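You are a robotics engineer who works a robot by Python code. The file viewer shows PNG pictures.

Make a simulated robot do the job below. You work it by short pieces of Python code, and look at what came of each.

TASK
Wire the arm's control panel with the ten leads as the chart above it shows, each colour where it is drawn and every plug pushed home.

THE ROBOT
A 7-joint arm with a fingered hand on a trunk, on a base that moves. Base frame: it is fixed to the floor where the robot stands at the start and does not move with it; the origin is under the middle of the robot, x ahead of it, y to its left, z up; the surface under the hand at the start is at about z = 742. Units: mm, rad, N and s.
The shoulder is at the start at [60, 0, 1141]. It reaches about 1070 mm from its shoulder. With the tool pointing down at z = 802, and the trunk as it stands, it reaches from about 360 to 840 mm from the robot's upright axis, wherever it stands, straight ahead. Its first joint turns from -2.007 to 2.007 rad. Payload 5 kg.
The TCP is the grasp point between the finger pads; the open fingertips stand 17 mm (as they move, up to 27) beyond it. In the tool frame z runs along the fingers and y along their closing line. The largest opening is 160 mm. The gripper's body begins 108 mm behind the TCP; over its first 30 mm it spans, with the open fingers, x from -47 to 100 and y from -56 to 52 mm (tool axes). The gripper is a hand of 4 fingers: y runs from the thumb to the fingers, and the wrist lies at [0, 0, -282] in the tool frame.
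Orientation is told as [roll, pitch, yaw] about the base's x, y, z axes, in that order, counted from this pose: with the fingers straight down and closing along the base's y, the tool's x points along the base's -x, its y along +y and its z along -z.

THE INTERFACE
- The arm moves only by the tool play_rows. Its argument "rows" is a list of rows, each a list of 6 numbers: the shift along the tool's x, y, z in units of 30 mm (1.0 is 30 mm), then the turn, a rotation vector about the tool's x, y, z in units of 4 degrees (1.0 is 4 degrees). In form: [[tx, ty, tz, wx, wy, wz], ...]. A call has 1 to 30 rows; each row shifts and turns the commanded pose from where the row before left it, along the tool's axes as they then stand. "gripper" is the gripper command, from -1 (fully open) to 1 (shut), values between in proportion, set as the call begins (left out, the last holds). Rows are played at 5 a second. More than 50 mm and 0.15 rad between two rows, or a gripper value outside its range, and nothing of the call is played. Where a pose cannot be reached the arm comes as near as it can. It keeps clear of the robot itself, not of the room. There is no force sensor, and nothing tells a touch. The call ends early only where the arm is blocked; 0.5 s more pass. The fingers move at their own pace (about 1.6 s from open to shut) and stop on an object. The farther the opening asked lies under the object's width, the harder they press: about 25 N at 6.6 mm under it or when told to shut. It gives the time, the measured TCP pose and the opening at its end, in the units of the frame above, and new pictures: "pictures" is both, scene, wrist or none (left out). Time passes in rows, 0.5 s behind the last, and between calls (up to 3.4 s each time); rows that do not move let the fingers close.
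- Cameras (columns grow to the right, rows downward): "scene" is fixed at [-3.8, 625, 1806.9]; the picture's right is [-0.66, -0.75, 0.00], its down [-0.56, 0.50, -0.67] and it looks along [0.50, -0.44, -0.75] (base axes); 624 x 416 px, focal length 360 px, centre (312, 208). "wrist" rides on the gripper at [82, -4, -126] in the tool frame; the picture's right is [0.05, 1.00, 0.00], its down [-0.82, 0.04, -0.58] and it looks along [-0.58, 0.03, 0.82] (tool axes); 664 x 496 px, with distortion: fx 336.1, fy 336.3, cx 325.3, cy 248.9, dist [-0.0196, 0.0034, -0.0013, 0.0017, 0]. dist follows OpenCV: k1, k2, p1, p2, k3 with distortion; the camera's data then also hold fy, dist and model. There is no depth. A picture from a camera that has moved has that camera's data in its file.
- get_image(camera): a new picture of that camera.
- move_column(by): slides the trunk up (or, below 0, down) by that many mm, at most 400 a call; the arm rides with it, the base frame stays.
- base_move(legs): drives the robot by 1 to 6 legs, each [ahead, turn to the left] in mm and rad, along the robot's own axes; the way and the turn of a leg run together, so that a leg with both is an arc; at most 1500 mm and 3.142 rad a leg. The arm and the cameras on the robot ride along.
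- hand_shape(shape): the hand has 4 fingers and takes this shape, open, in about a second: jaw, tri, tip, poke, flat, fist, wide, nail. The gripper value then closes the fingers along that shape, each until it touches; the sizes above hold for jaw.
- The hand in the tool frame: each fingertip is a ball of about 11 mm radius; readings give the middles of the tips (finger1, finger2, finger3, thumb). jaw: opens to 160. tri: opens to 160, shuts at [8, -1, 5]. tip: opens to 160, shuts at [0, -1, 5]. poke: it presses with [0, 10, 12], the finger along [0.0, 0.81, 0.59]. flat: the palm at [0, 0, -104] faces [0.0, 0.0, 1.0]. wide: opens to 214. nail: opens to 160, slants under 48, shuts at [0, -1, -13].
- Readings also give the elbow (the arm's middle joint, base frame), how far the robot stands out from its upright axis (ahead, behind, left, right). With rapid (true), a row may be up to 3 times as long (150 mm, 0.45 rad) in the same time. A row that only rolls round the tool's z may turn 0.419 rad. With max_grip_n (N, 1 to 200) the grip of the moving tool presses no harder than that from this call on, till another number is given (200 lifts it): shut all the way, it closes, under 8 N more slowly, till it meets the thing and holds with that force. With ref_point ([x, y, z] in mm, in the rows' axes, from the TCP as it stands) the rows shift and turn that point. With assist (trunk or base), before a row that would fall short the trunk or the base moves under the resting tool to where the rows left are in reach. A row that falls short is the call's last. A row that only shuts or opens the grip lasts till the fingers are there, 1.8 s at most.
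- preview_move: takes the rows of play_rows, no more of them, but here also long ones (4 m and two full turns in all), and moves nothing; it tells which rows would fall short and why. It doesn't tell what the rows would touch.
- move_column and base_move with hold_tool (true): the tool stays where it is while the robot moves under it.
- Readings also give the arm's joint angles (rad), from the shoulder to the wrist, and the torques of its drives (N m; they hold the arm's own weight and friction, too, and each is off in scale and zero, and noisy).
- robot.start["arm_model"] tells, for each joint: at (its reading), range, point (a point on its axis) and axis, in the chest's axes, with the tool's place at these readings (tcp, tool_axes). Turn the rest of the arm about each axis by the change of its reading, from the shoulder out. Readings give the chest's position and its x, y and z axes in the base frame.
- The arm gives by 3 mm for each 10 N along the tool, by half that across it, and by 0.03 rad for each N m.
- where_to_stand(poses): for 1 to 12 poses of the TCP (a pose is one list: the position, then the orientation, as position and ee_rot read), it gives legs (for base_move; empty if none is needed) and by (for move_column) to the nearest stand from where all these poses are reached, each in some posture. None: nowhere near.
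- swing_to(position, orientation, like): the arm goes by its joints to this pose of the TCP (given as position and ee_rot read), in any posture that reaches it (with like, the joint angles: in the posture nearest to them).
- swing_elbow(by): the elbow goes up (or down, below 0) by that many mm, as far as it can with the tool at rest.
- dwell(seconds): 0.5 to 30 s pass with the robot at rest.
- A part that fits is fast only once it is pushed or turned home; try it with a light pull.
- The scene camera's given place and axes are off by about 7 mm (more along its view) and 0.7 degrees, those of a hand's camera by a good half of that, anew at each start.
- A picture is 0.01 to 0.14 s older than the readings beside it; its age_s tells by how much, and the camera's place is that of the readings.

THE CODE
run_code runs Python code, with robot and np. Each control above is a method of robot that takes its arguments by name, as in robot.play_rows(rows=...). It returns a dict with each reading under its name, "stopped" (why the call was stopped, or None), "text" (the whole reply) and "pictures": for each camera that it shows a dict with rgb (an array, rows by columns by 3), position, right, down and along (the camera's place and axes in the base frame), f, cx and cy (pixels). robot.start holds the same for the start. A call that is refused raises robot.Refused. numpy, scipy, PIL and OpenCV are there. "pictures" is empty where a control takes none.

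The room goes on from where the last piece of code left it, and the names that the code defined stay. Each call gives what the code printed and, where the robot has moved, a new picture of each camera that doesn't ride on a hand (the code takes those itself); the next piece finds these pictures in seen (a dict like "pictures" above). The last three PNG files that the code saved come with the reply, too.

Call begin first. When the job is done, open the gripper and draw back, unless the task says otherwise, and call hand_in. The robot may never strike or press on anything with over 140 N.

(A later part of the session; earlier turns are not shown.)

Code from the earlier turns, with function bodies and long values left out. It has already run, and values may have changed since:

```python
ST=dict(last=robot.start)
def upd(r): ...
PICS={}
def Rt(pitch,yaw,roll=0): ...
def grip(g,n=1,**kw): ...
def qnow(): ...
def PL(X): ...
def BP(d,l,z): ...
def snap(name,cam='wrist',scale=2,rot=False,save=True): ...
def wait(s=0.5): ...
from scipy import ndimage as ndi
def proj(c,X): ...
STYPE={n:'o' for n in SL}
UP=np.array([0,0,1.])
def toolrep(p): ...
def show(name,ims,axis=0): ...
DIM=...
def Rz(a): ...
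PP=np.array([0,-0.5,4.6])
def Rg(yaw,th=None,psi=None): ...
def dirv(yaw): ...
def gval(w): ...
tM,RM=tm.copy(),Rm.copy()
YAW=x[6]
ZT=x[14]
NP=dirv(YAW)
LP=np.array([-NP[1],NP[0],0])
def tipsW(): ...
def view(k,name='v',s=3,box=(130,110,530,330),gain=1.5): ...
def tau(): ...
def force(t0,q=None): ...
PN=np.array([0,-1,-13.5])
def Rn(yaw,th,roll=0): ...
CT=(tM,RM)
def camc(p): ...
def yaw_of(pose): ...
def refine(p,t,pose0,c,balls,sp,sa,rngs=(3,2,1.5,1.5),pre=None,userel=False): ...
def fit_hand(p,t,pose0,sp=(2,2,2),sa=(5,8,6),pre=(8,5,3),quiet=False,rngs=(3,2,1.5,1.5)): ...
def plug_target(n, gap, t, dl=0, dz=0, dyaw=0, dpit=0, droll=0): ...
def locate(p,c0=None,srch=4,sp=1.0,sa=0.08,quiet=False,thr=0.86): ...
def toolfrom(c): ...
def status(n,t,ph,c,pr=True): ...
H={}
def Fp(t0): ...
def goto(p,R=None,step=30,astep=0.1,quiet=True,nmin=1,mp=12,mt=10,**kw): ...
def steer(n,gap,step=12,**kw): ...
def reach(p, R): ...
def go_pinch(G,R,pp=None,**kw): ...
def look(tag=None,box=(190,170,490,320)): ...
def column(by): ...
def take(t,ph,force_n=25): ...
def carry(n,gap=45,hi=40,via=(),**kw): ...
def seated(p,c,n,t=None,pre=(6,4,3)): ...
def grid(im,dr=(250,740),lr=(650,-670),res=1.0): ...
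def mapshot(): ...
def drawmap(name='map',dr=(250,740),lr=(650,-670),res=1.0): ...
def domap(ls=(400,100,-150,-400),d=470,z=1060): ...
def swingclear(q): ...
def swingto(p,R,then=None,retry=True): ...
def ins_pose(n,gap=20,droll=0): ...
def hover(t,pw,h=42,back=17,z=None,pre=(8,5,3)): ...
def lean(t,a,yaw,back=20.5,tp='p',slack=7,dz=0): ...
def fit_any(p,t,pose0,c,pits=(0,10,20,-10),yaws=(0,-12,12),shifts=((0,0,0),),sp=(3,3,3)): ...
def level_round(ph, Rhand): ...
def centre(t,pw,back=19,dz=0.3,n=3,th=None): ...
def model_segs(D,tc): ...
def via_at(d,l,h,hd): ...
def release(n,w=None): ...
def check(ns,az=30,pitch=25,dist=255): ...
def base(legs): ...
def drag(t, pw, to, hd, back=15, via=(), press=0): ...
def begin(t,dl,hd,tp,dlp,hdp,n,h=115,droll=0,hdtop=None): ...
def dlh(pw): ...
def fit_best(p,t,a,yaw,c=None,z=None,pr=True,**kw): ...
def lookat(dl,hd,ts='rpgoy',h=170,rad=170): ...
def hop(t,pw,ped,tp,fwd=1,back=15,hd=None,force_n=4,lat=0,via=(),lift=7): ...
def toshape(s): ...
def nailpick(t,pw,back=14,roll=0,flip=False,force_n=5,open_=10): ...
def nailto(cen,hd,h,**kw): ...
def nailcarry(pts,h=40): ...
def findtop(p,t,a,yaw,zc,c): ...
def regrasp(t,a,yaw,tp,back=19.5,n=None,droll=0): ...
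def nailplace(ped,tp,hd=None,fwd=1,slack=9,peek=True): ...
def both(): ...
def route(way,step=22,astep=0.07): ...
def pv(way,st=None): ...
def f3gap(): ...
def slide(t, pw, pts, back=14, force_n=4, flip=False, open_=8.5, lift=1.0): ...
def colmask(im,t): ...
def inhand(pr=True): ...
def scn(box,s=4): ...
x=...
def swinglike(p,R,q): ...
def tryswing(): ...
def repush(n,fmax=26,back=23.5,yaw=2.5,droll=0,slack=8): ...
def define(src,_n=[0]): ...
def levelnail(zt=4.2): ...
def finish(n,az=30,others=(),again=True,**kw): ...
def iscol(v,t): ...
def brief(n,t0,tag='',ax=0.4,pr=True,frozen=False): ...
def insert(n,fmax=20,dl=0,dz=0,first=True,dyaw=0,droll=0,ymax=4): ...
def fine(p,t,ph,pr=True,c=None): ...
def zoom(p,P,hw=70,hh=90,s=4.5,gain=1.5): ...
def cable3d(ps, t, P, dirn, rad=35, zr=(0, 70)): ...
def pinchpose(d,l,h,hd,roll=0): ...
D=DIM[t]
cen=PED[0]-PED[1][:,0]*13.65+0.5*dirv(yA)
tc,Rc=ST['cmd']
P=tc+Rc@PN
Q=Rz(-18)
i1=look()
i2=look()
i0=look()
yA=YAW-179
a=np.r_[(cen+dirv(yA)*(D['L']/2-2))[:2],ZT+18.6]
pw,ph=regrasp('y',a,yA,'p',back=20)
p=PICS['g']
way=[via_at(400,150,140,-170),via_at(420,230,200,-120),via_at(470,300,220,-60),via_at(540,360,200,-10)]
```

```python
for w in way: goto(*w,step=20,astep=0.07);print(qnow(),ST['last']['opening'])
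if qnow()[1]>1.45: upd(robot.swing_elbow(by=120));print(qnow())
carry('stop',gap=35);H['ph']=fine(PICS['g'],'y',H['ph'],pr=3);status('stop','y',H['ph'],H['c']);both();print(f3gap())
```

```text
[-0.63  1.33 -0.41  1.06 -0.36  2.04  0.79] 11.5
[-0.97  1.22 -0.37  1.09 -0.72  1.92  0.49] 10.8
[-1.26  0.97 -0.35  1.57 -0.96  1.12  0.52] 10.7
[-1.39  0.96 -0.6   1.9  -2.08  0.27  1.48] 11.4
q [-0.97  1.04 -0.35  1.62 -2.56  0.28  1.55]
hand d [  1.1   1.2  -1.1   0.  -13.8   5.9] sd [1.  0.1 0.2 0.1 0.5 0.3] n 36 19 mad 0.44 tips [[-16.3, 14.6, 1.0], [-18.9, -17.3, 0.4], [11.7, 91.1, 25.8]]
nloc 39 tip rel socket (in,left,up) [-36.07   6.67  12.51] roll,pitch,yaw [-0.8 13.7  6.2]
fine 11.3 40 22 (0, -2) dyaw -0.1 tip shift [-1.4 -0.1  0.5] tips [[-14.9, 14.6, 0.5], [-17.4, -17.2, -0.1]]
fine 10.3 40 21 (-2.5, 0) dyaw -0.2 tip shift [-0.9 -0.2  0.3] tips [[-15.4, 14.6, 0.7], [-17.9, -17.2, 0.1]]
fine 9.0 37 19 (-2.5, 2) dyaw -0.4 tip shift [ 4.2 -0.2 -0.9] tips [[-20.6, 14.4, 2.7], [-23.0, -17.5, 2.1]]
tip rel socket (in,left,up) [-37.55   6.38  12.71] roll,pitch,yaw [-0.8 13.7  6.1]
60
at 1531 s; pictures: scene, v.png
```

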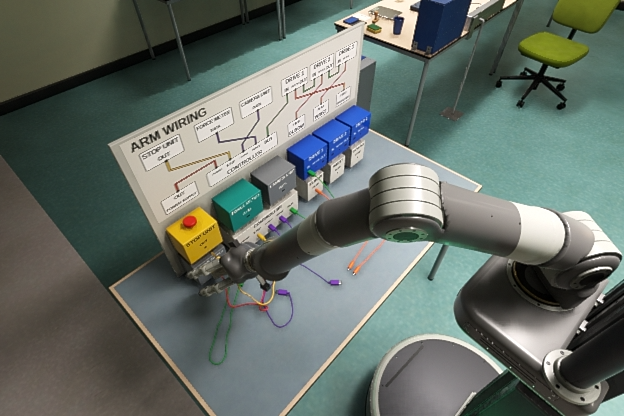

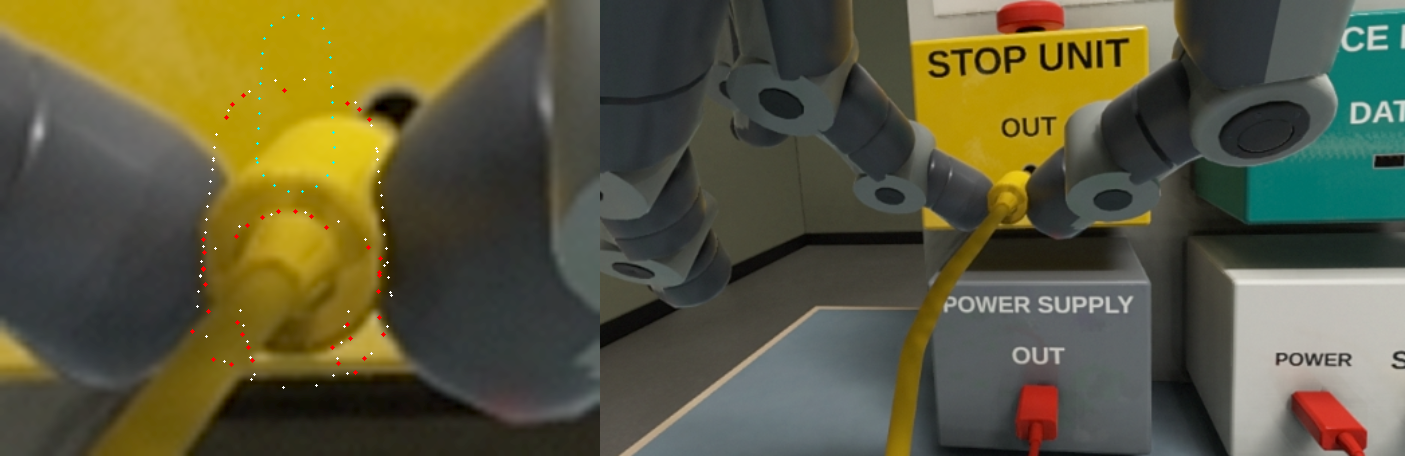

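```python
goto(ST['cmd'][0]-25*NP-62*UP);p=snap('g',save=False)
Rn0=Rg(0).T;ph0=(PP+Rn0@np.array([17.5,0.5,-0.4]),Rn0)
ph=fit_any(p,'y',ph0,CT,pits=(0,-4,4),yaws=(0,-5),sp=(2,2,2));H['ph']=fine(p,'y',ph,pr=4);both()
```

```text
any [ -14.1   -1.7 -720.6] rpy [ 168.1   45.  -170.7] 50 33 tips [[-22.5, 15.0, 1.6], [-20.8, -16.9, 0.8]]
fine 20.5 51 34 (5, 2) dyaw 0.0 tip shift [0.4 0.1 0. ] tips [[-22.9, 14.9, 1.7], [-21.3, -16.9, 0.9]]
fine 19.8 50 33 (2.5, -2) dyaw 0.1 tip shift [-0.1  0.1  0. ] tips [[-22.4, 15.0, 1.6], [-20.8, -16.9, 0.8]]
fine 19.5 51 33 (-2.5, 2) dyaw -0.1 tip shift [ 0.7 -0.  -0. ] tips [[-23.2, 14.9, 1.8], [-21.5, -17.0, 0.9]]
fine 19.5 51 33 (2.5, 2) dyaw -0.1 tip shift [ 0.7  0.  -0. ] tips [[-23.2, 14.9, 1.8], [-21.5, -17.0, 0.9]]
at 1532 s; pictures: scene, v.png
```

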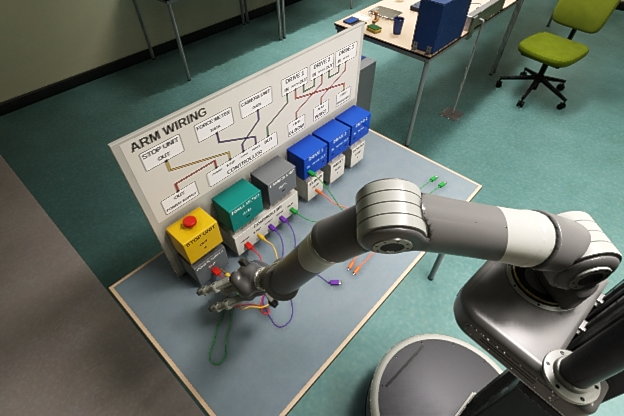

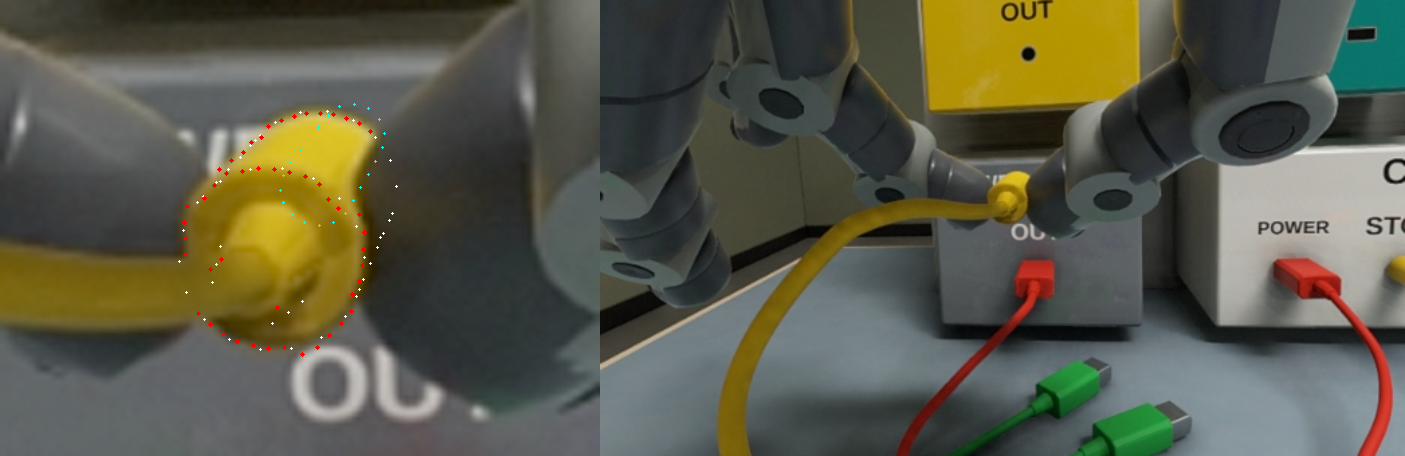

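```python
def slideray(ph,gx):
    T=np.array(ST['last']['fingertips'])[[1,3]].mean(0);g=(T-ph[0])@ph[1][:,0];r=ph[0]-14*ph[1][:,0]-CT[0];r/=np.linalg.norm(r);return ph[0]+r*(g-gx)/(r@ph[1][:,0]),ph[1]
H['ph']=level_round(slideray(H['ph'],-19.8),Rg(0))
def brief(n,t0,tag='',ax=0.4,pr=True,frozen=False):
    p=snap('g',save=False)
    if H.get('blind'): H['ph']=H['ph0']
    elif frozen: H['ph']=fit_hand(p,H['t'],H['ph0'],sp=(0.1,0.25,0.25),sa=(0.3,0.25,0.25),pre=None,quiet=True)
    else: H['ph']=fit_hand(p,H['t'],H['ph'],sp=(ax,1.5,1.5),sa=(1.5,2,1.2),pre=None,quiet=True)
    H['c']=locate(p,quiet=True);e,ang=status(n,H['t'],H['ph'],H['c'],False)
    T=(np.array(ST['last']['fingertips'])[[1,3,2]]-H['ph'][0])@H['ph'][1]
    lag=PL(toolfrom(H['c'])[0]-ST['cmd'][0]);F=Fp(t0)
    if pr: print(tag,'tip',e.round(1),'py',ang[1:].round(1),'F %.0f'%F[0],'lag %.1f'%lag[0],'gx %.1f f3 %.0f'%(T[:2,0].mean(),f3gap()),'n',ST['nloc'])
    return e,ang,F,lag
H['blind']=True;H['c']=locate(snap('g',save=False),quiet=True);steer('stop',35)
r_=insert('stop',ymax=0);print(r_);view('g','v',2,(130,130,530,330),1.2);H['blind']=False
```

```text
s tip [-8.4  0.3 -0.4] py [-0.1 -0.2] F 0 lag 0.5 gx -19.2 f3 60 n 32
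4 tip [-0.7 -0.4 -0.1] py [-0.1 -0.2] F 1 lag 0.2 gx -19.2 f3 60 n 31
5 tip [1.2 0.1 0.3] py [-0.2 -0.2] F 1 lag -0.0 gx -19.2 f3 60 n 32
6 tip [ 2.9 -0.1  0.2] py [-0.1 -0.2] F 3 lag -0.5 gx -19.2 f3 60 n 32
7 tip [ 6.2 -0.   0.8] py [-0.1 -0.2] F 1 lag 0.7 gx -19.2 f3 60 n 32
8 tip [8.7 0.  0.5] py [-0.1 -0.2] F 2 lag -0.9 gx -19.2 f3 60 n 31
9 tip [11.2 -0.   0.6] py [ 0.  -0.2] F -4 lag -2.4 gx -19.2 f3 60 n 31
10 tip [15.3  0.2  0.6] py [ 0.  -0.3] F -3 lag -2.3 gx -19.6 f3 60 n 31
11 tip [17.9  0.1  0.2] py [-0.  -0.2] F -4 lag -3.7 gx -19.6 f3 60 n 31
12 tip [19.8  0.1 -0.1] py [-0.2 -0.2] F -8 lag -5.8 gx -19.6 f3 60 n 29
13 tip [25.4 -0.1 -0. ] py [-0.2 -0.2] F -8 lag -4.2 gx -19.6 f3 60 n 30
14 tip [27.5 -0.2  0. ] py [-0.1 -0.2] F -8 lag -4.2 gx -19.6 f3 60 n 30
15 tip [29.3 -0.2  0. ] py [-0.1 -0.2] F -8 lag -4.7 gx -19.6 f3 60 n 28
16 tip [30.  -0.1 -0.3] py [-0.2 -0.1] F -7 lag -6.2 gx -19.6 f3 60 n 29
17 tip [30.1 -0.  -0.3] py [-0.3 -0.1] F -16 lag -8.3 gx -19.6 f3 60 n 29
18 tip [30.5 -0.1 -0.6] py [-0.3 -0.1] F -17 lag -10.1 gx -19.6 f3 60 n 29
19 tip [30.7 -0.  -0.7] py [-0.5 -0.1] F -22 lag -12.1 gx -19.6 f3 60 n 29
30.68896937284246
at 1546 s; pictures: scene, v.png
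```

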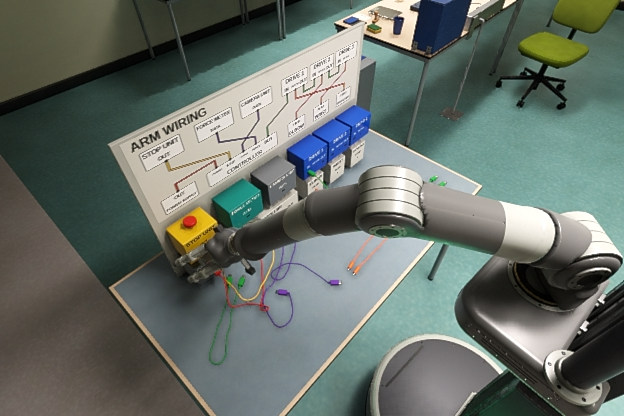

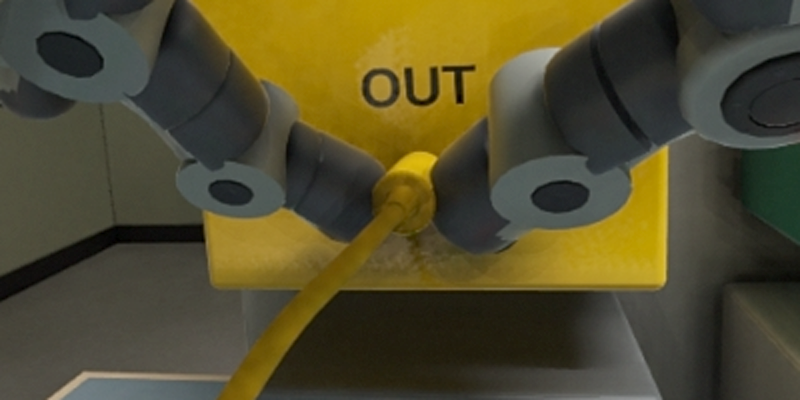

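```python
release('stop');repush('stop',back=22,yaw=0)
def seated(p,c,n,t=None,pre=(6,4,3)):
    t=STYPE[n];T=toolfrom(c)[0]+np.array(p['tips'])@toolfrom(c)[1].T
    try: pose,x,info=refine(p,t,plug_target(n,-DIM[t]['tl'],t),c,[(T[1],11.3),(T[3],13.3)],(3,0.3,0.3),(1,1.5,1.5),pre=None if n=='stop' else pre,userel=True)
    except Exception as e: print(n,'no fit');return None
    print(n,'seated d',x.round(1),'sd %.1f'%info['sd'][0],info['n'],info['nin']);return x
check(['stop'],az=-40)
```

```text
stop op 9.6 push (N,mm) [(2, 0.2), (7, 0.4), (9, 0.6), (15, 0.9), (17, 1.1), (21, 1.4), (26, 1.7), (29, 2.0)] f3 60
swung [-0.79  1.32 -0.03  0.47 -0.87  1.54 -0.54] cost 4.2
stop seated d [-0.4 -0.3  0.3  0.  -0.6  0.6] sd 0.3 35 28
at 1573 s; pictures: scene, rp.png, v.png
```

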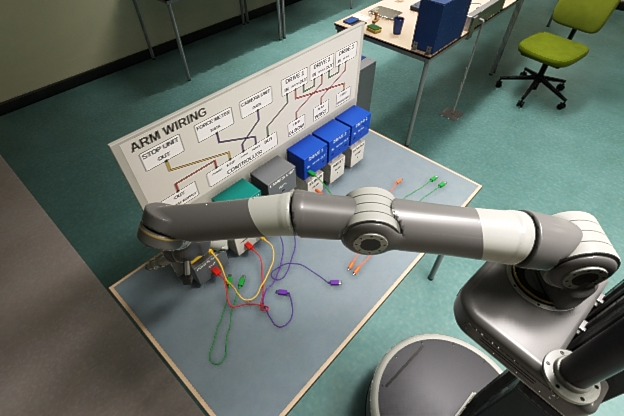

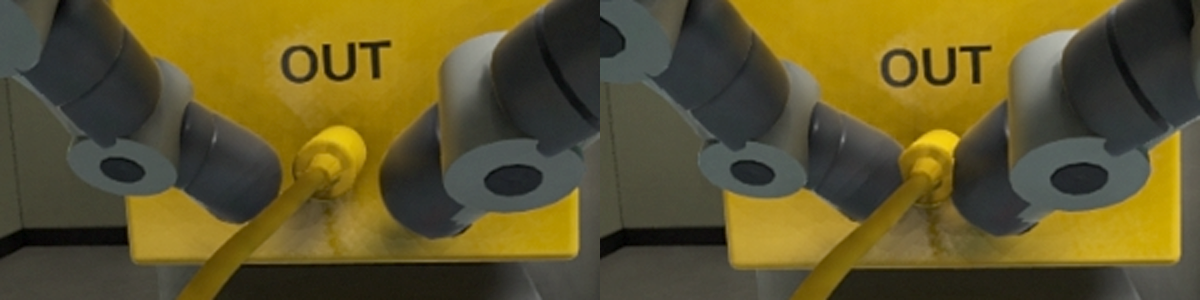

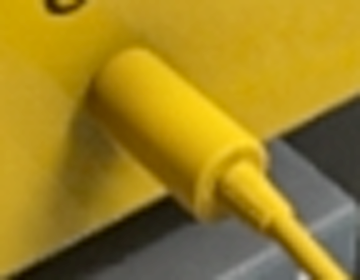

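```python
goto(ST['cmd'][0]+BP(-80,-60,20));domap(ls=(400,130,-150))
```

```text
swung [-0.71  0.85  0.08  1.2  -0.46  1.61 -1.73] cost 1.5
at 1590 s; pictures: scene, map.png
```

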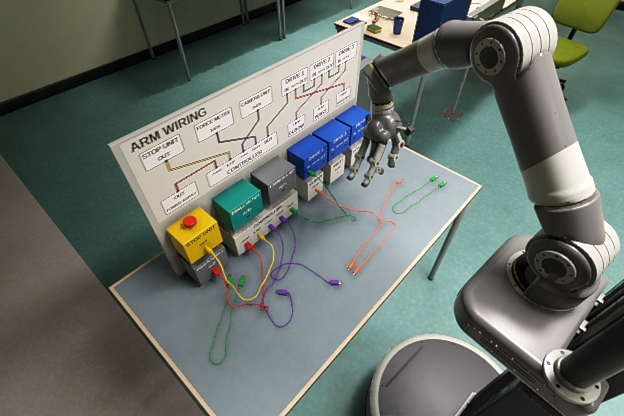

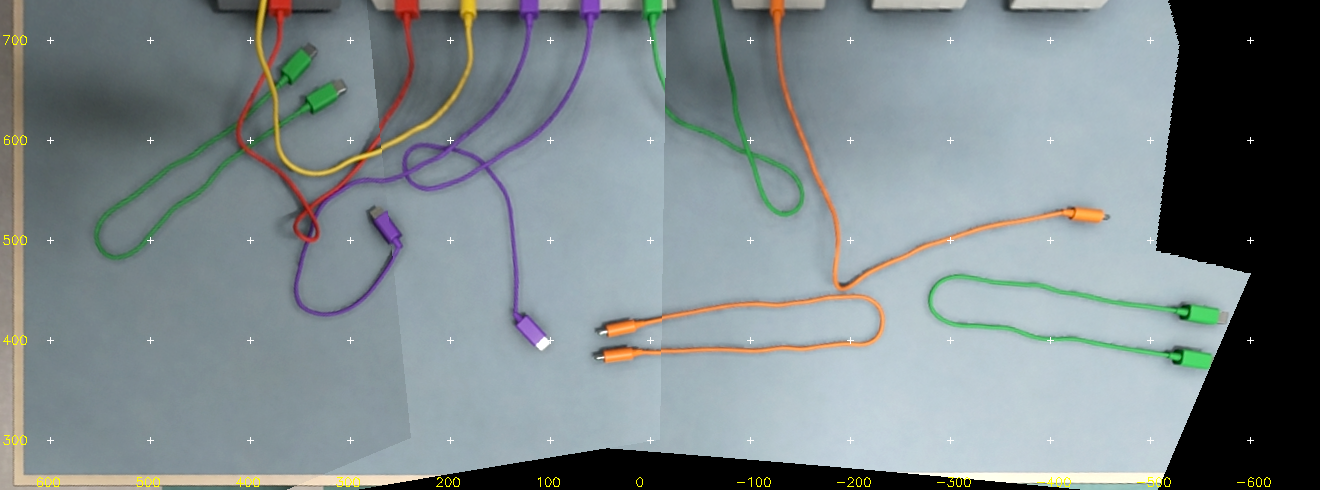

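```python
toshape('nail');grip(gval(22),max_grip_n=200);R=Rt(0,YAW+40);G=BP(490,548,ZT)
reach(G+[0,0,130]-R@PN,R);go_pinch(G+[0,0,55]+10*dirv(YAW+40),R,PN);p=snap('g',save=False);print(qnow())
def cordx(p,t,P,across,rad=25,z=2.3,c=None):
    s=np.arange(-rad,rad,0.25);X=np.r_[P[:2],ZT+z]+s[:,None]*across;uv=proj(camc(p) if c is None else c,X);m=ndi.map_coordinates(colmask(p['rgb'],t).astype(float),[uv[:,1],uv[:,0]],order=1)>0.5
    lab,n=ndi.label(m);cs=[s[lab==k].mean() for k in range(1,n+1) if (lab==k).sum()>6];return min(cs,key=abs) if cs else None
for o in(-20,-10,0,10,20): print(o,cordx(p,'g',G+o*dirv(YAW+40),dirv(YAW+130)))
view('g','v',1.5,(0,100,664,496),1.3)
```

```text
STOPPED None ['out of reach, approached as far as the arm can: row 3 (row 3: the arm is stretched; short by 14.0 mm and 0.0 rad)']
at [494.09 552.97 797.1 ] err [-2.93 -2.22 14.55] q [-0.9   1.68  0.01  0.23 -0.43  1.47 -1.89]
Traceback (most recent call last):
  File "code201", line 2, in <module>
    reach(G+[0,0,130]-R@PN,R);go_pinch(G+[0,0,55]+10*dirv(YAW+40),R,PN);p=snap('g',save=False);print(qnow())
                              ~~~~~~~~^^^^^^^^^^^^^^^^^^^^^^^^^^^^^^^^^
  File "code67", line 2, in go_pinch
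    def go_pinch(G,R,pp=None,**kw): return goto(np.array(G)-R@(PP if pp is None else pp),R,**kw)
                                           ~~~~^^^^^^^^^^^^^^^^^^^^^^^^^^^^^^^^^^^^^^^^^^^^^^^^^
  File "code64", line 31, in goto
    if ST['bad']: raise Exception('move fell short')
                  ^^^^^^^^^^^^^^^^^^^^^^^^^^^^^^^^^^
Exception: move fell short
at 1601 s; pictures: scene
```

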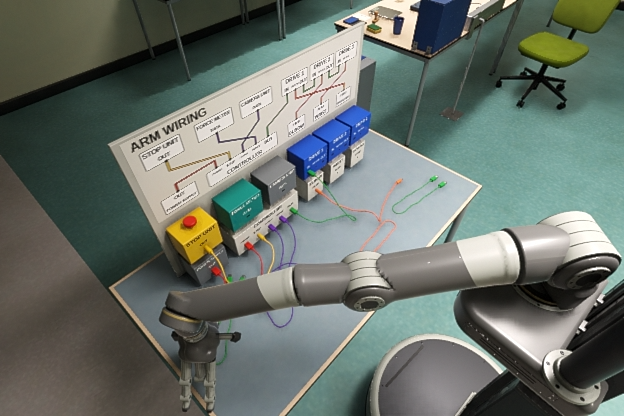

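```python
goto(ST['cmd'][0]+BP(-40,-60,60),step=15);print(qnow())
goto(ST['cmd'][0]+[0,0,130]);column(-120);base([[80,0]]);print(qnow(),ST['last']['stands out'])
```

```text
[-0.85  1.17  0.06  1.11 -0.33  1.   -1.73]
column [-101.1, 1.0, 1129.3] [-1.17  2.08  0.1 ]
base [-29.0, 1.7, -0.0] None [482.8, 536.6, 865.9]
[-0.84  0.96  0.07  1.16 -0.4   1.2  -1.78] [580.0, 302.0, 663.0, 345.0]
at 1607 s; pictures: scene
```

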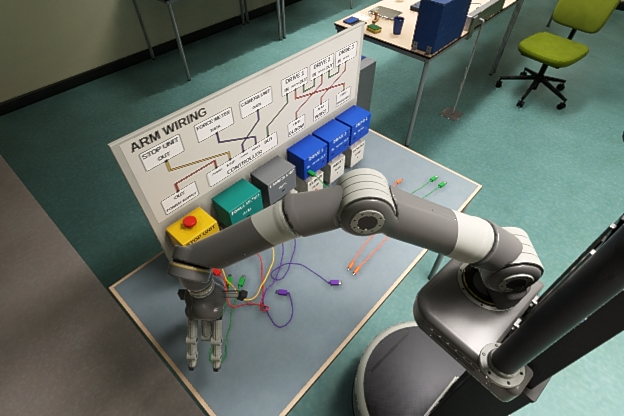

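```python
def cordx(p,t,P,across,rad=25,z=2.3,c=None):
    s=np.arange(-rad,rad,0.25);X=np.r_[P[:2],ZT+z]+s[:,None]*across;uv=proj(camc(p) if c is None else c,X);m=ndi.map_coordinates(colmask(p['rgb'],t).astype(float),[uv[:,1],uv[:,0]],order=1)>0.5
    lab,n=ndi.label(m);cs=[s[lab==k].mean() for k in range(1,n+1) if (lab==k).sum()>6];return min(cs,key=abs) if cs else None
route([(G+[0,0,55]+10*dirv(YAW+40)-R@PN,R)]);p=snap('g',save=False);print(qnow(),toolrep(p)[0]-p['cmd'][0])
for o in(-20,-10,0,10,20): print(o,cordx(p,'g',G+o*dirv(YAW+40),dirv(YAW+130)))
view('g','v',1.5,(0,100,664,496),1.3)
```

```text
[-0.95  1.17  0.07  0.97 -0.41  1.18 -1.66] [-1.52  1.77  0.27]
-20 -20.875
-10 -5.375
0 -1.625
10 -3.125
20 -11.25
at 1609 s; pictures: scene, v.png
```

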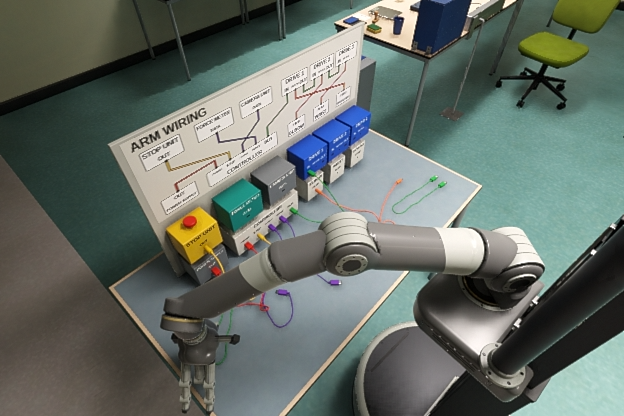

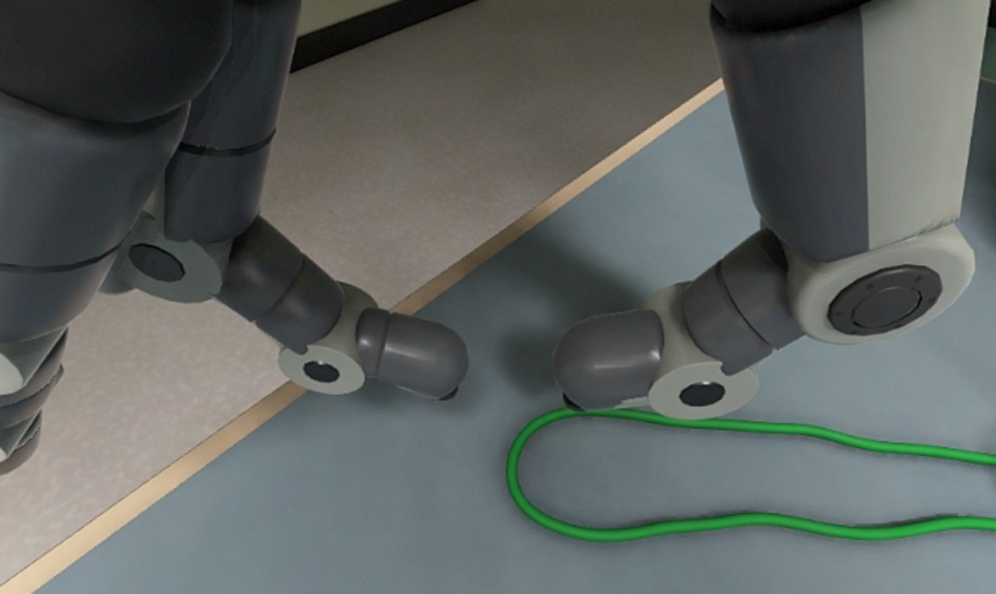

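```python
G=G+2*dirv(YAW+40)-1.6*dirv(YAW+130);grip(gval(16),max_grip_n=200)
go_pinch(G+[0,0,22],R,PN,mt=-3);t0=tau();go_pinch(G+[0,0,10.0],R,PN,step=6,mt=-8);print((tipsW()[[0,1,3],2]-ZT).round(1),force(t0)[2]);i0=look()
grip(1,max_grip_n=8);i1=look();go_pinch(G+[0,0,30],R,PN,step=6,mt=-20);i2=look();print(ST['last']['opening']);show('v',[i0,i1,i2],1)
```

```text
[11.5 10.7 13.4] 6.293195259774058
0.1
at 1614 s; pictures: scene, v.png
```

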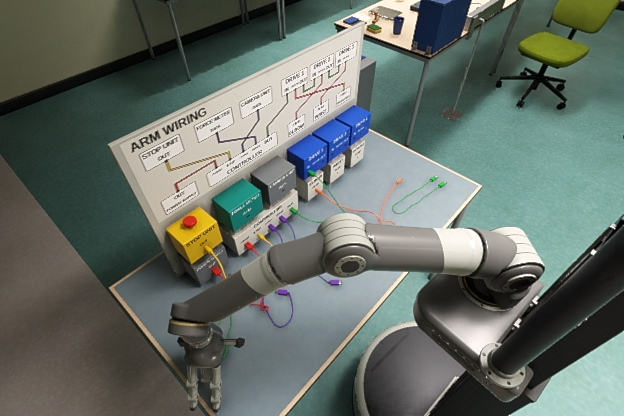

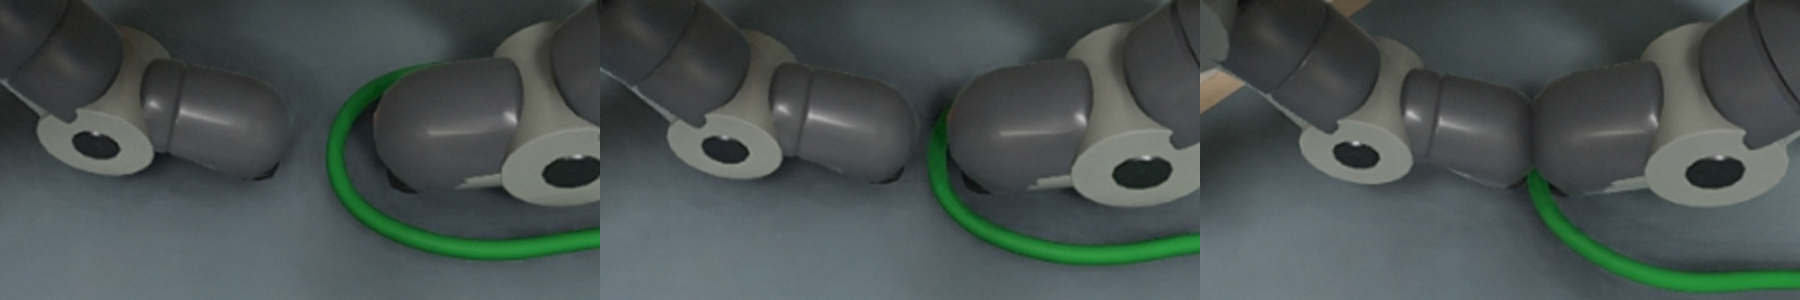

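```python
i0=view('g',None,1,(100,100,664,400),1.3);goto(ST['cmd'][0]+BP(-38,15,0),step=10,mt=0);snap('g',save=False);show('v',[i0,view('g',None,1,(100,100,664,400),1.3)],1)
```

```text
at 1616 s; pictures: scene, v.png
```

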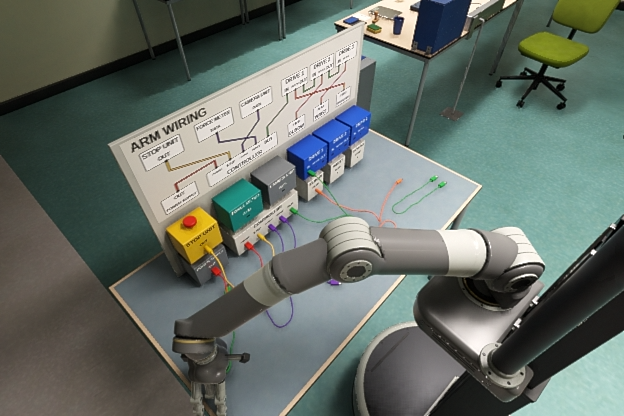

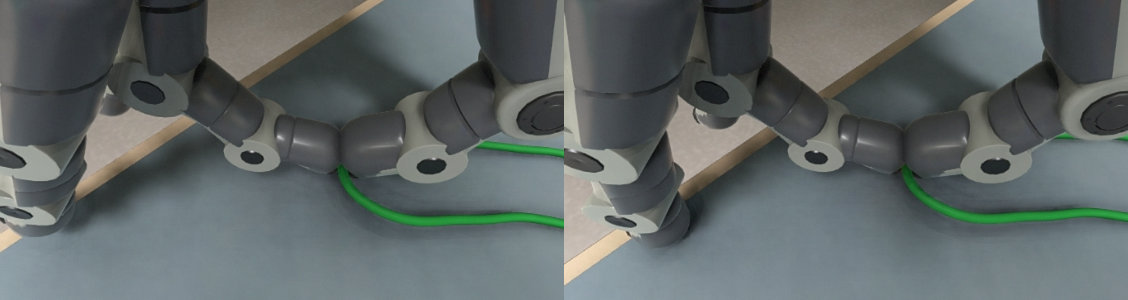

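```python
def npose(d,l,h,hd): R=Rt(0,YAW+hd);return BP(d,l,ZT+h)-R@PN,R
route([npose(400,585,45,45),npose(300,590,45,55),npose(285,540,45,65)],step=12);ims=[scn((150,250,300,416),3)];print(qnow())
goto(*npose(290,470,45,75),step=12);goto(*npose(295,470,32,75),step=12,mt=0);grip(gval(30),max_grip_n=200);goto(ST['cmd'][0]+[0,0,60],mt=0)
toshape('tip');O=lookat((480,470),0,'g',h=170,rad=150)
```

```text
[-1.11  0.9   0.18  1.59 -0.44  0.78 -1.59]
plug g [535.4 441.2   5.9] hd -72.0 n 28 21
at 1634 s; pictures: scene, s.png
```

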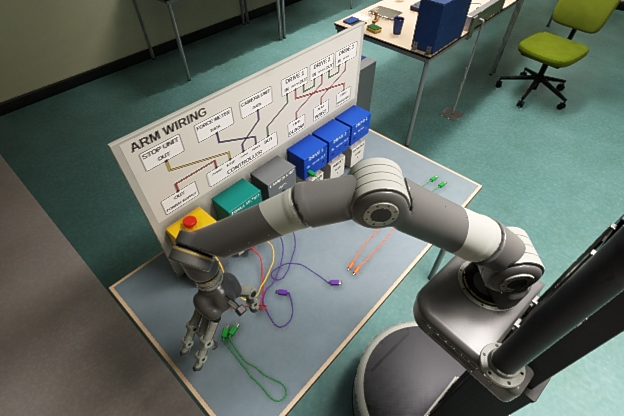

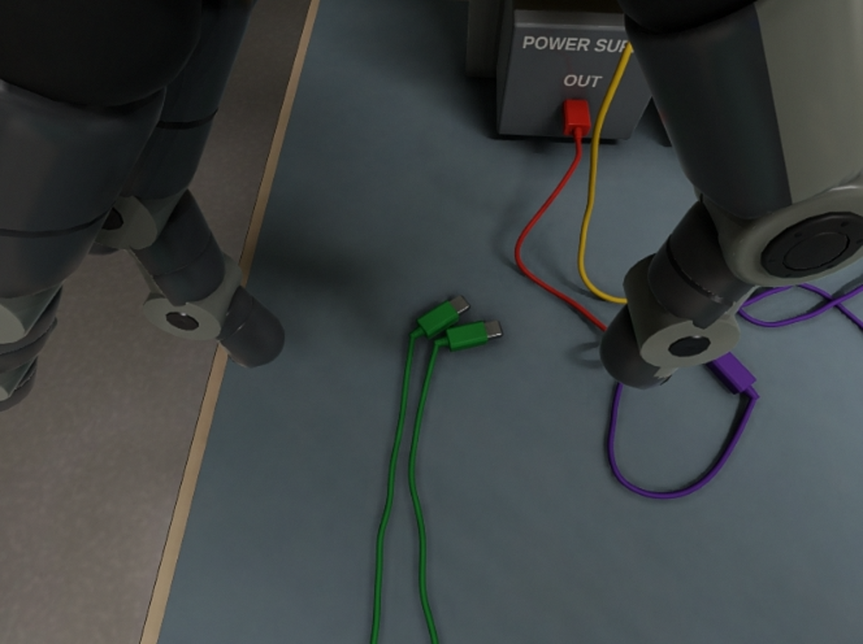

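```python
toshape('nail');grip(gval(16),max_grip_n=200);R=Rt(0,YAW+0);G=BP(345,475,ZT)
route([(G+[0,0,60]+12*NP-R@PN,R)]);p=snap('g',save=False)
for o in(-40,-20,0,20,40):
    P=G+o*NP;print(345+o,[None if (x:=cordx(p,'g',P+k*LP,LP,rad=16)) is None else round(475+k+x,1) for k in(-30,-10,10,30)])
view('g','v',1.5,(0,100,664,496),1.3)
```

```text
305 [np.float64(458.5), np.float64(458.5), np.float64(500.0), np.float64(501.1)]
325 [np.float64(459.2), np.float64(460.0), None, np.float64(502.8)]
345 [None, np.float64(466.9), np.float64(500.0), np.float64(501.2)]
365 [None, np.float64(474.1), np.float64(474.1), np.float64(501.6)]
385 [None, np.float64(476.2), np.float64(476.2), None]
at 1641 s; pictures: scene, v.png
```

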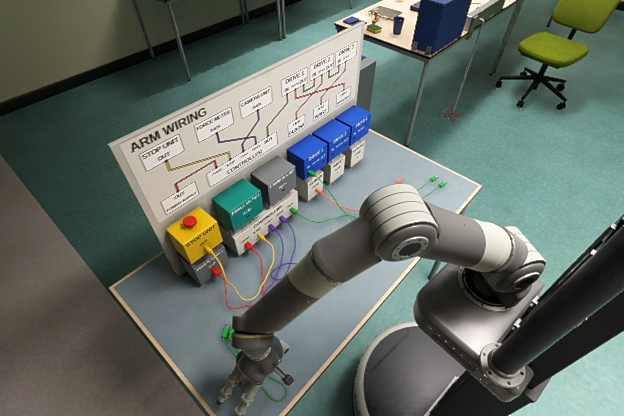

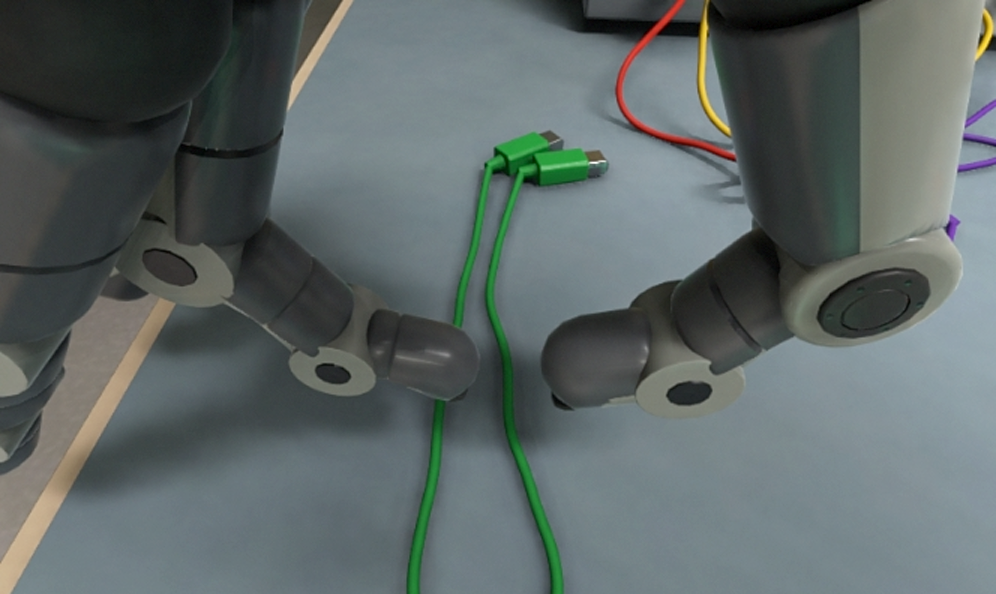

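```python
def cordpick(G,hd,roll=0):
    R=Rn(YAW+hd,0,roll);G=np.r_[G[:2],ZT];toshape('nail');grip(gval(15),max_grip_n=200)
    go_pinch(G+[0,0,22],R,PN,mt=-3);t0=tau();go_pinch(G+[0,0,10.3],R,PN,step=6,mt=-8);print((tipsW()[[0,1,3],2]-ZT).round(1),'F %.0f'%force(t0)[2])
    grip(1,max_grip_n=8);wait(0.6);i1=look();go_pinch(G+[0,0,42],R,PN,step=5,mt=-20);i2=look();return [i1,i2]
ims=cordpick(BP(332,462,0),8)
route([npose(310,400,45,-5),npose(300,330,45,-25)],step=12);snap('g',save=False);show('v',ims+[view('g',None,1,(0,0,664,300),1.3)],1)
```

```text
[13.3 11.2 13.2] F 9
at 1649 s; pictures: scene, v.png
```

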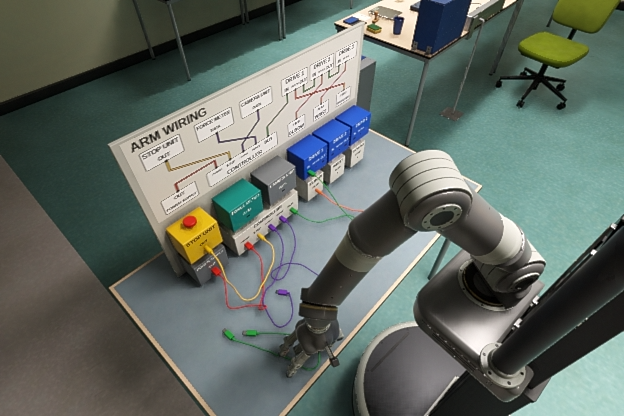

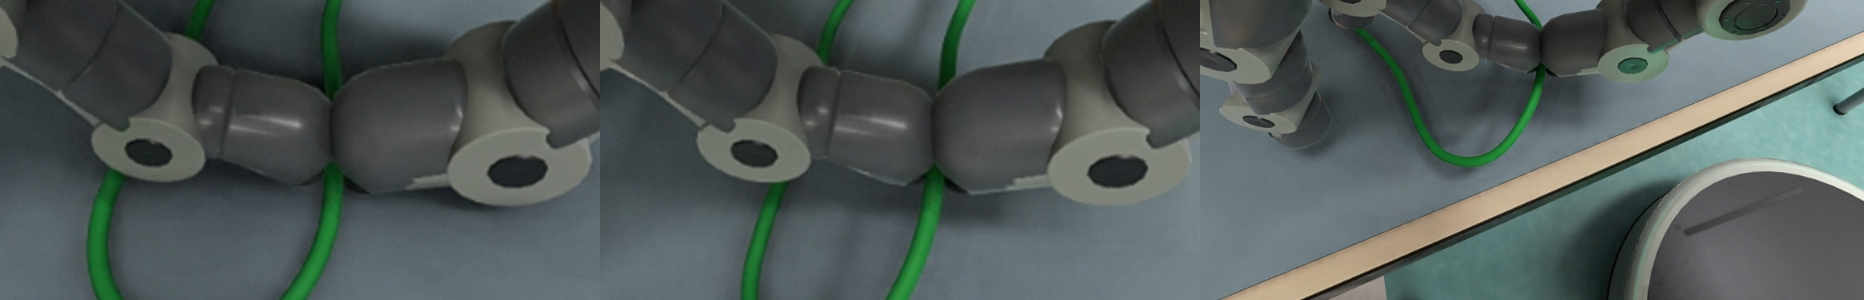

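```python
goto(*npose(315,330,32,-10),step=10,mt=0);grip(gval(30),max_grip_n=200);goto(ST['cmd'][0]+[0,0,60],mt=0);toshape('tip')
goto(BP(500,280,ZT+110),Rt(0,YAW+10));base([[-70,0]]);column(120)
O=lookat((480,230),10,'pg',h=200,rad=260)
```

```text
base [-90.6, -1.0, 0.008] None [396.7, 331.2, 851.6]
column [-92.4, 0.7, 1251.5] [0.1 0.1 0.4]
plug p [400.9 111.1   6.5] hd -137.4 n 37 28
plug p [523.  271.2   6.4] hd 37.3 n 27 23
plug g [493.6 431.    6.3] hd 43.3 n 24 15
at 1661 s; pictures: scene, s.png
```

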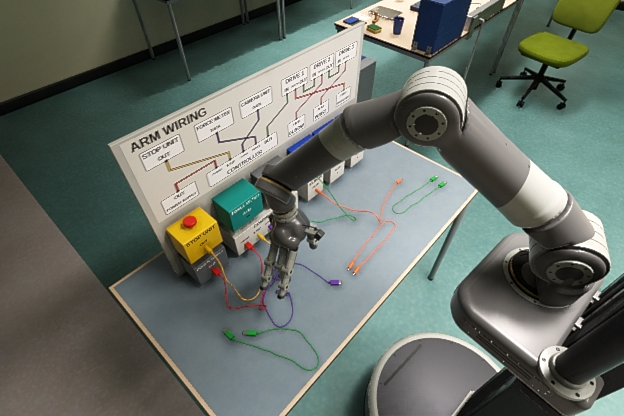

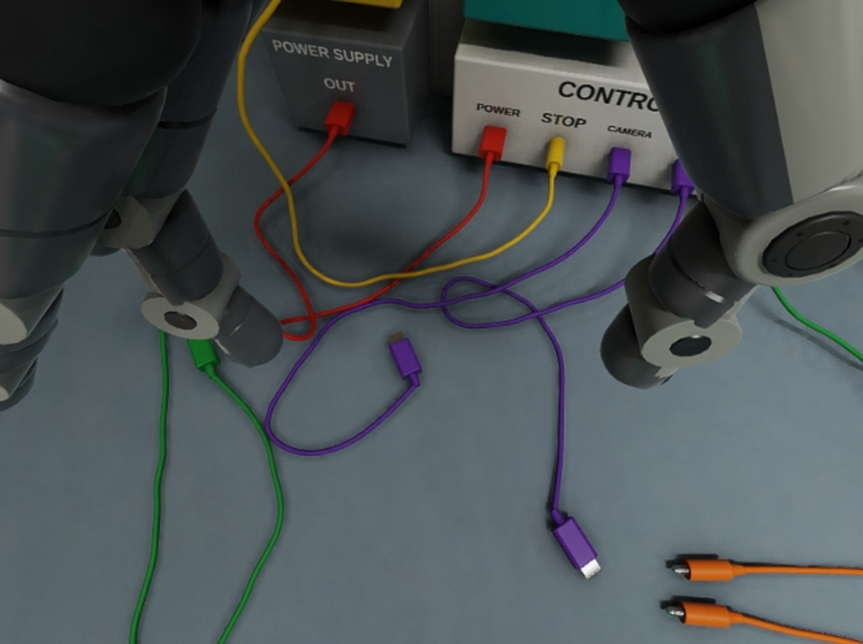

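```python
PED,P1p=O['p'];show('z',[zoom(PICS['s'],BP(572,200,ZT),70,45,7,1.8)])
goto(BP(510,262,ZT+100),Rt(0,YAW+30))
nailpick('p',P1p,back=14,force_n=6);inhand()
nailcarry([((490,215),-30),((440,170),-85),((400,80),-105)],h=48);inhand();show('v',ST['ims']+[view('g',None,1,(0,0,664,300),1.3)],1)
```

```text
plug p [524.2 271.9   8.5] hd 36.3 n 58 46
nail h [14.2 10.5 12.8] F 6 opening 11.8
in hand rpy [ 1.3 -2.6 37.9] tips [[-11.8, 17.7, 2.6], [-13.0, -16.9, 5.8]] op 11.8
in hand rpy [   2.8   -1.7 -104.9] tips [[-11.9, 17.7, 2.3], [-13.1, -16.8, 6.5]] op 11.8
at 1680 s; pictures: scene, z.png, v.png
```

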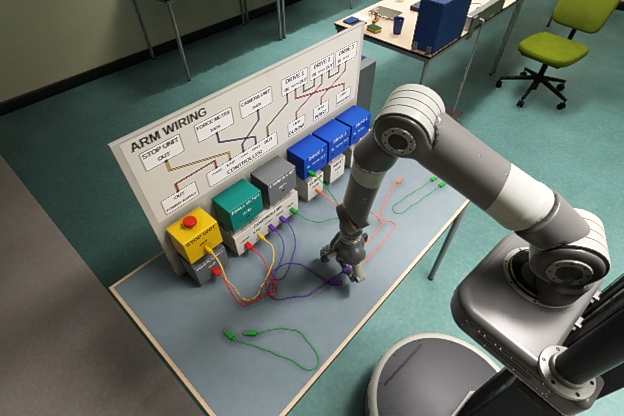

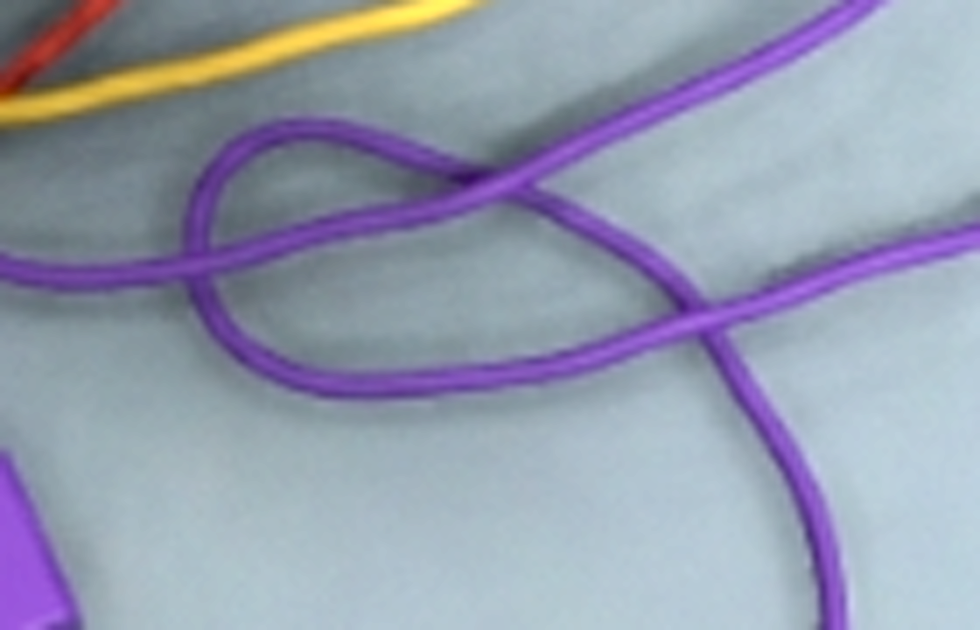

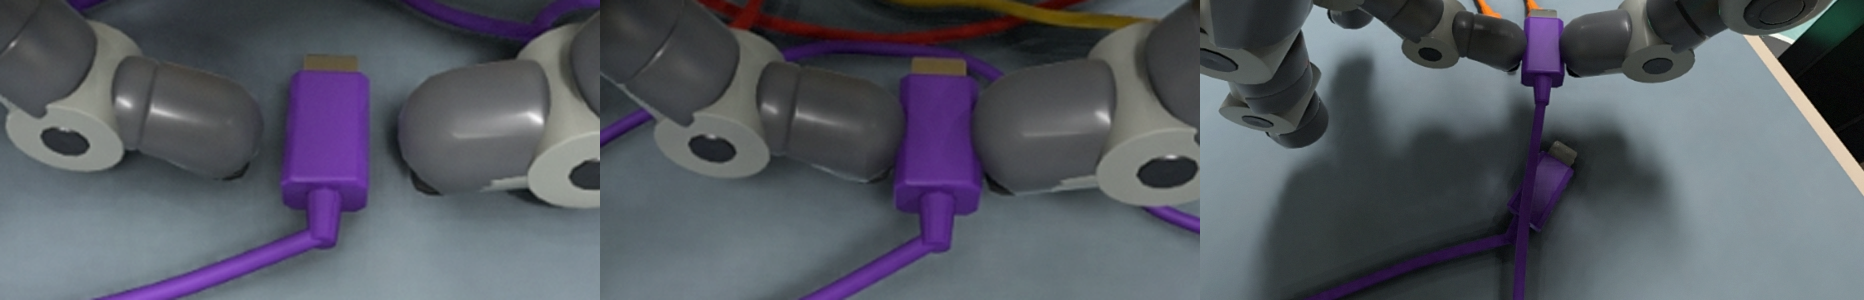

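```python
PED=fit_best(PICS['g'],'p',PED[0],yaw_of(PED),sp=4,sy=5)
a,ya=nailplace(PED,'p',hd=-120,peek=False)
pw,ph=regrasp('p',a,ya,'p',back=20.5);print(qnow())
```

```text
plug p [401.2 114.3   7. ] hd -137.7 n 54 37
roll 3 low 7.1
top [399.6 113.8  17.8] hd -136.9 pitch -1.8 30 18
tips [[-14.2, 25.7, 1.2], [-16.4, -26.1, -4.4]] 44 29
tips [[-16.2, 24.8, 3.0], [-18.0, -27.0, -2.6]] 44 26
tips [[-18.3, 25.1, 3.7], [-19.5, -26.8, -1.1]] 44 30
[-0.99  1.62 -0.75  1.05 -0.08  1.7   0.47]
at 1698 s; pictures: scene, pl.png, v.png
```

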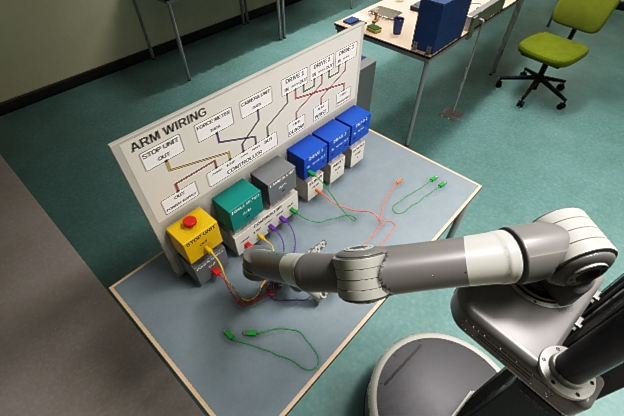

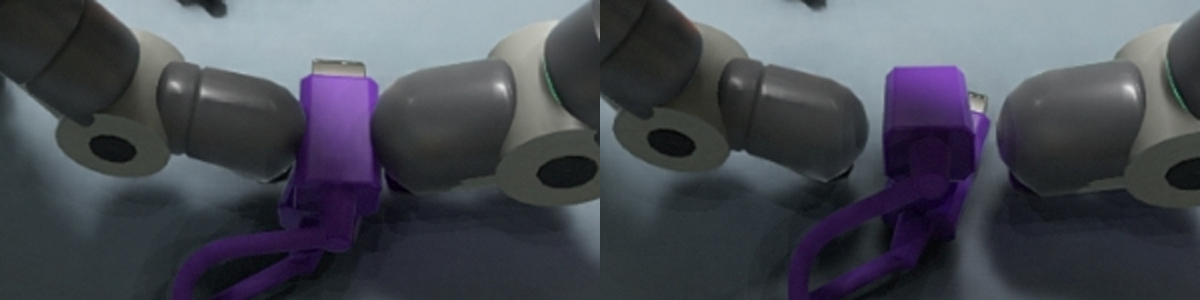

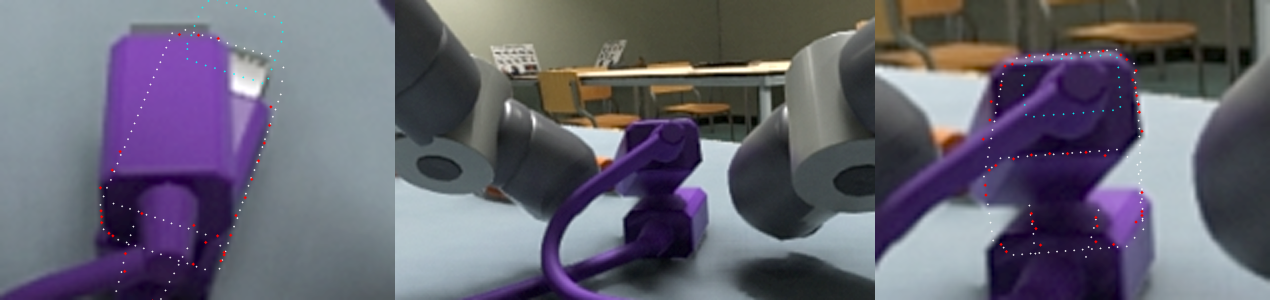

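```python
goto(ST['cmd'][0]+[0,0,45],mt=-5);upd(robot.swing_elbow(by=120));grip(gval(60));cen=BP(410,121,ZT+16)
ims=[]
for k,(ya,pi,h) in enumerate([(-120,0,55),(-40,20,60)]):
    R=Rt(pi,YAW+ya);d=R@RM@np.array([0,-0.1,1]);co=R@tM;zc=ZT+h+co[2];pos=cen-d*((cen[2]-zc)/d[2]);goto(pos-co,R);wait();p=snap('k%d'%k,save=False);ims.append(zoom(p,cen,50,45,6,1.5))
show('v',ims,1);print(qnow())
```

```text
[-1.04  1.05 -0.41  2.13 -0.11 -0.05  0.  ]
at 1707 s; pictures: scene, v.png
```

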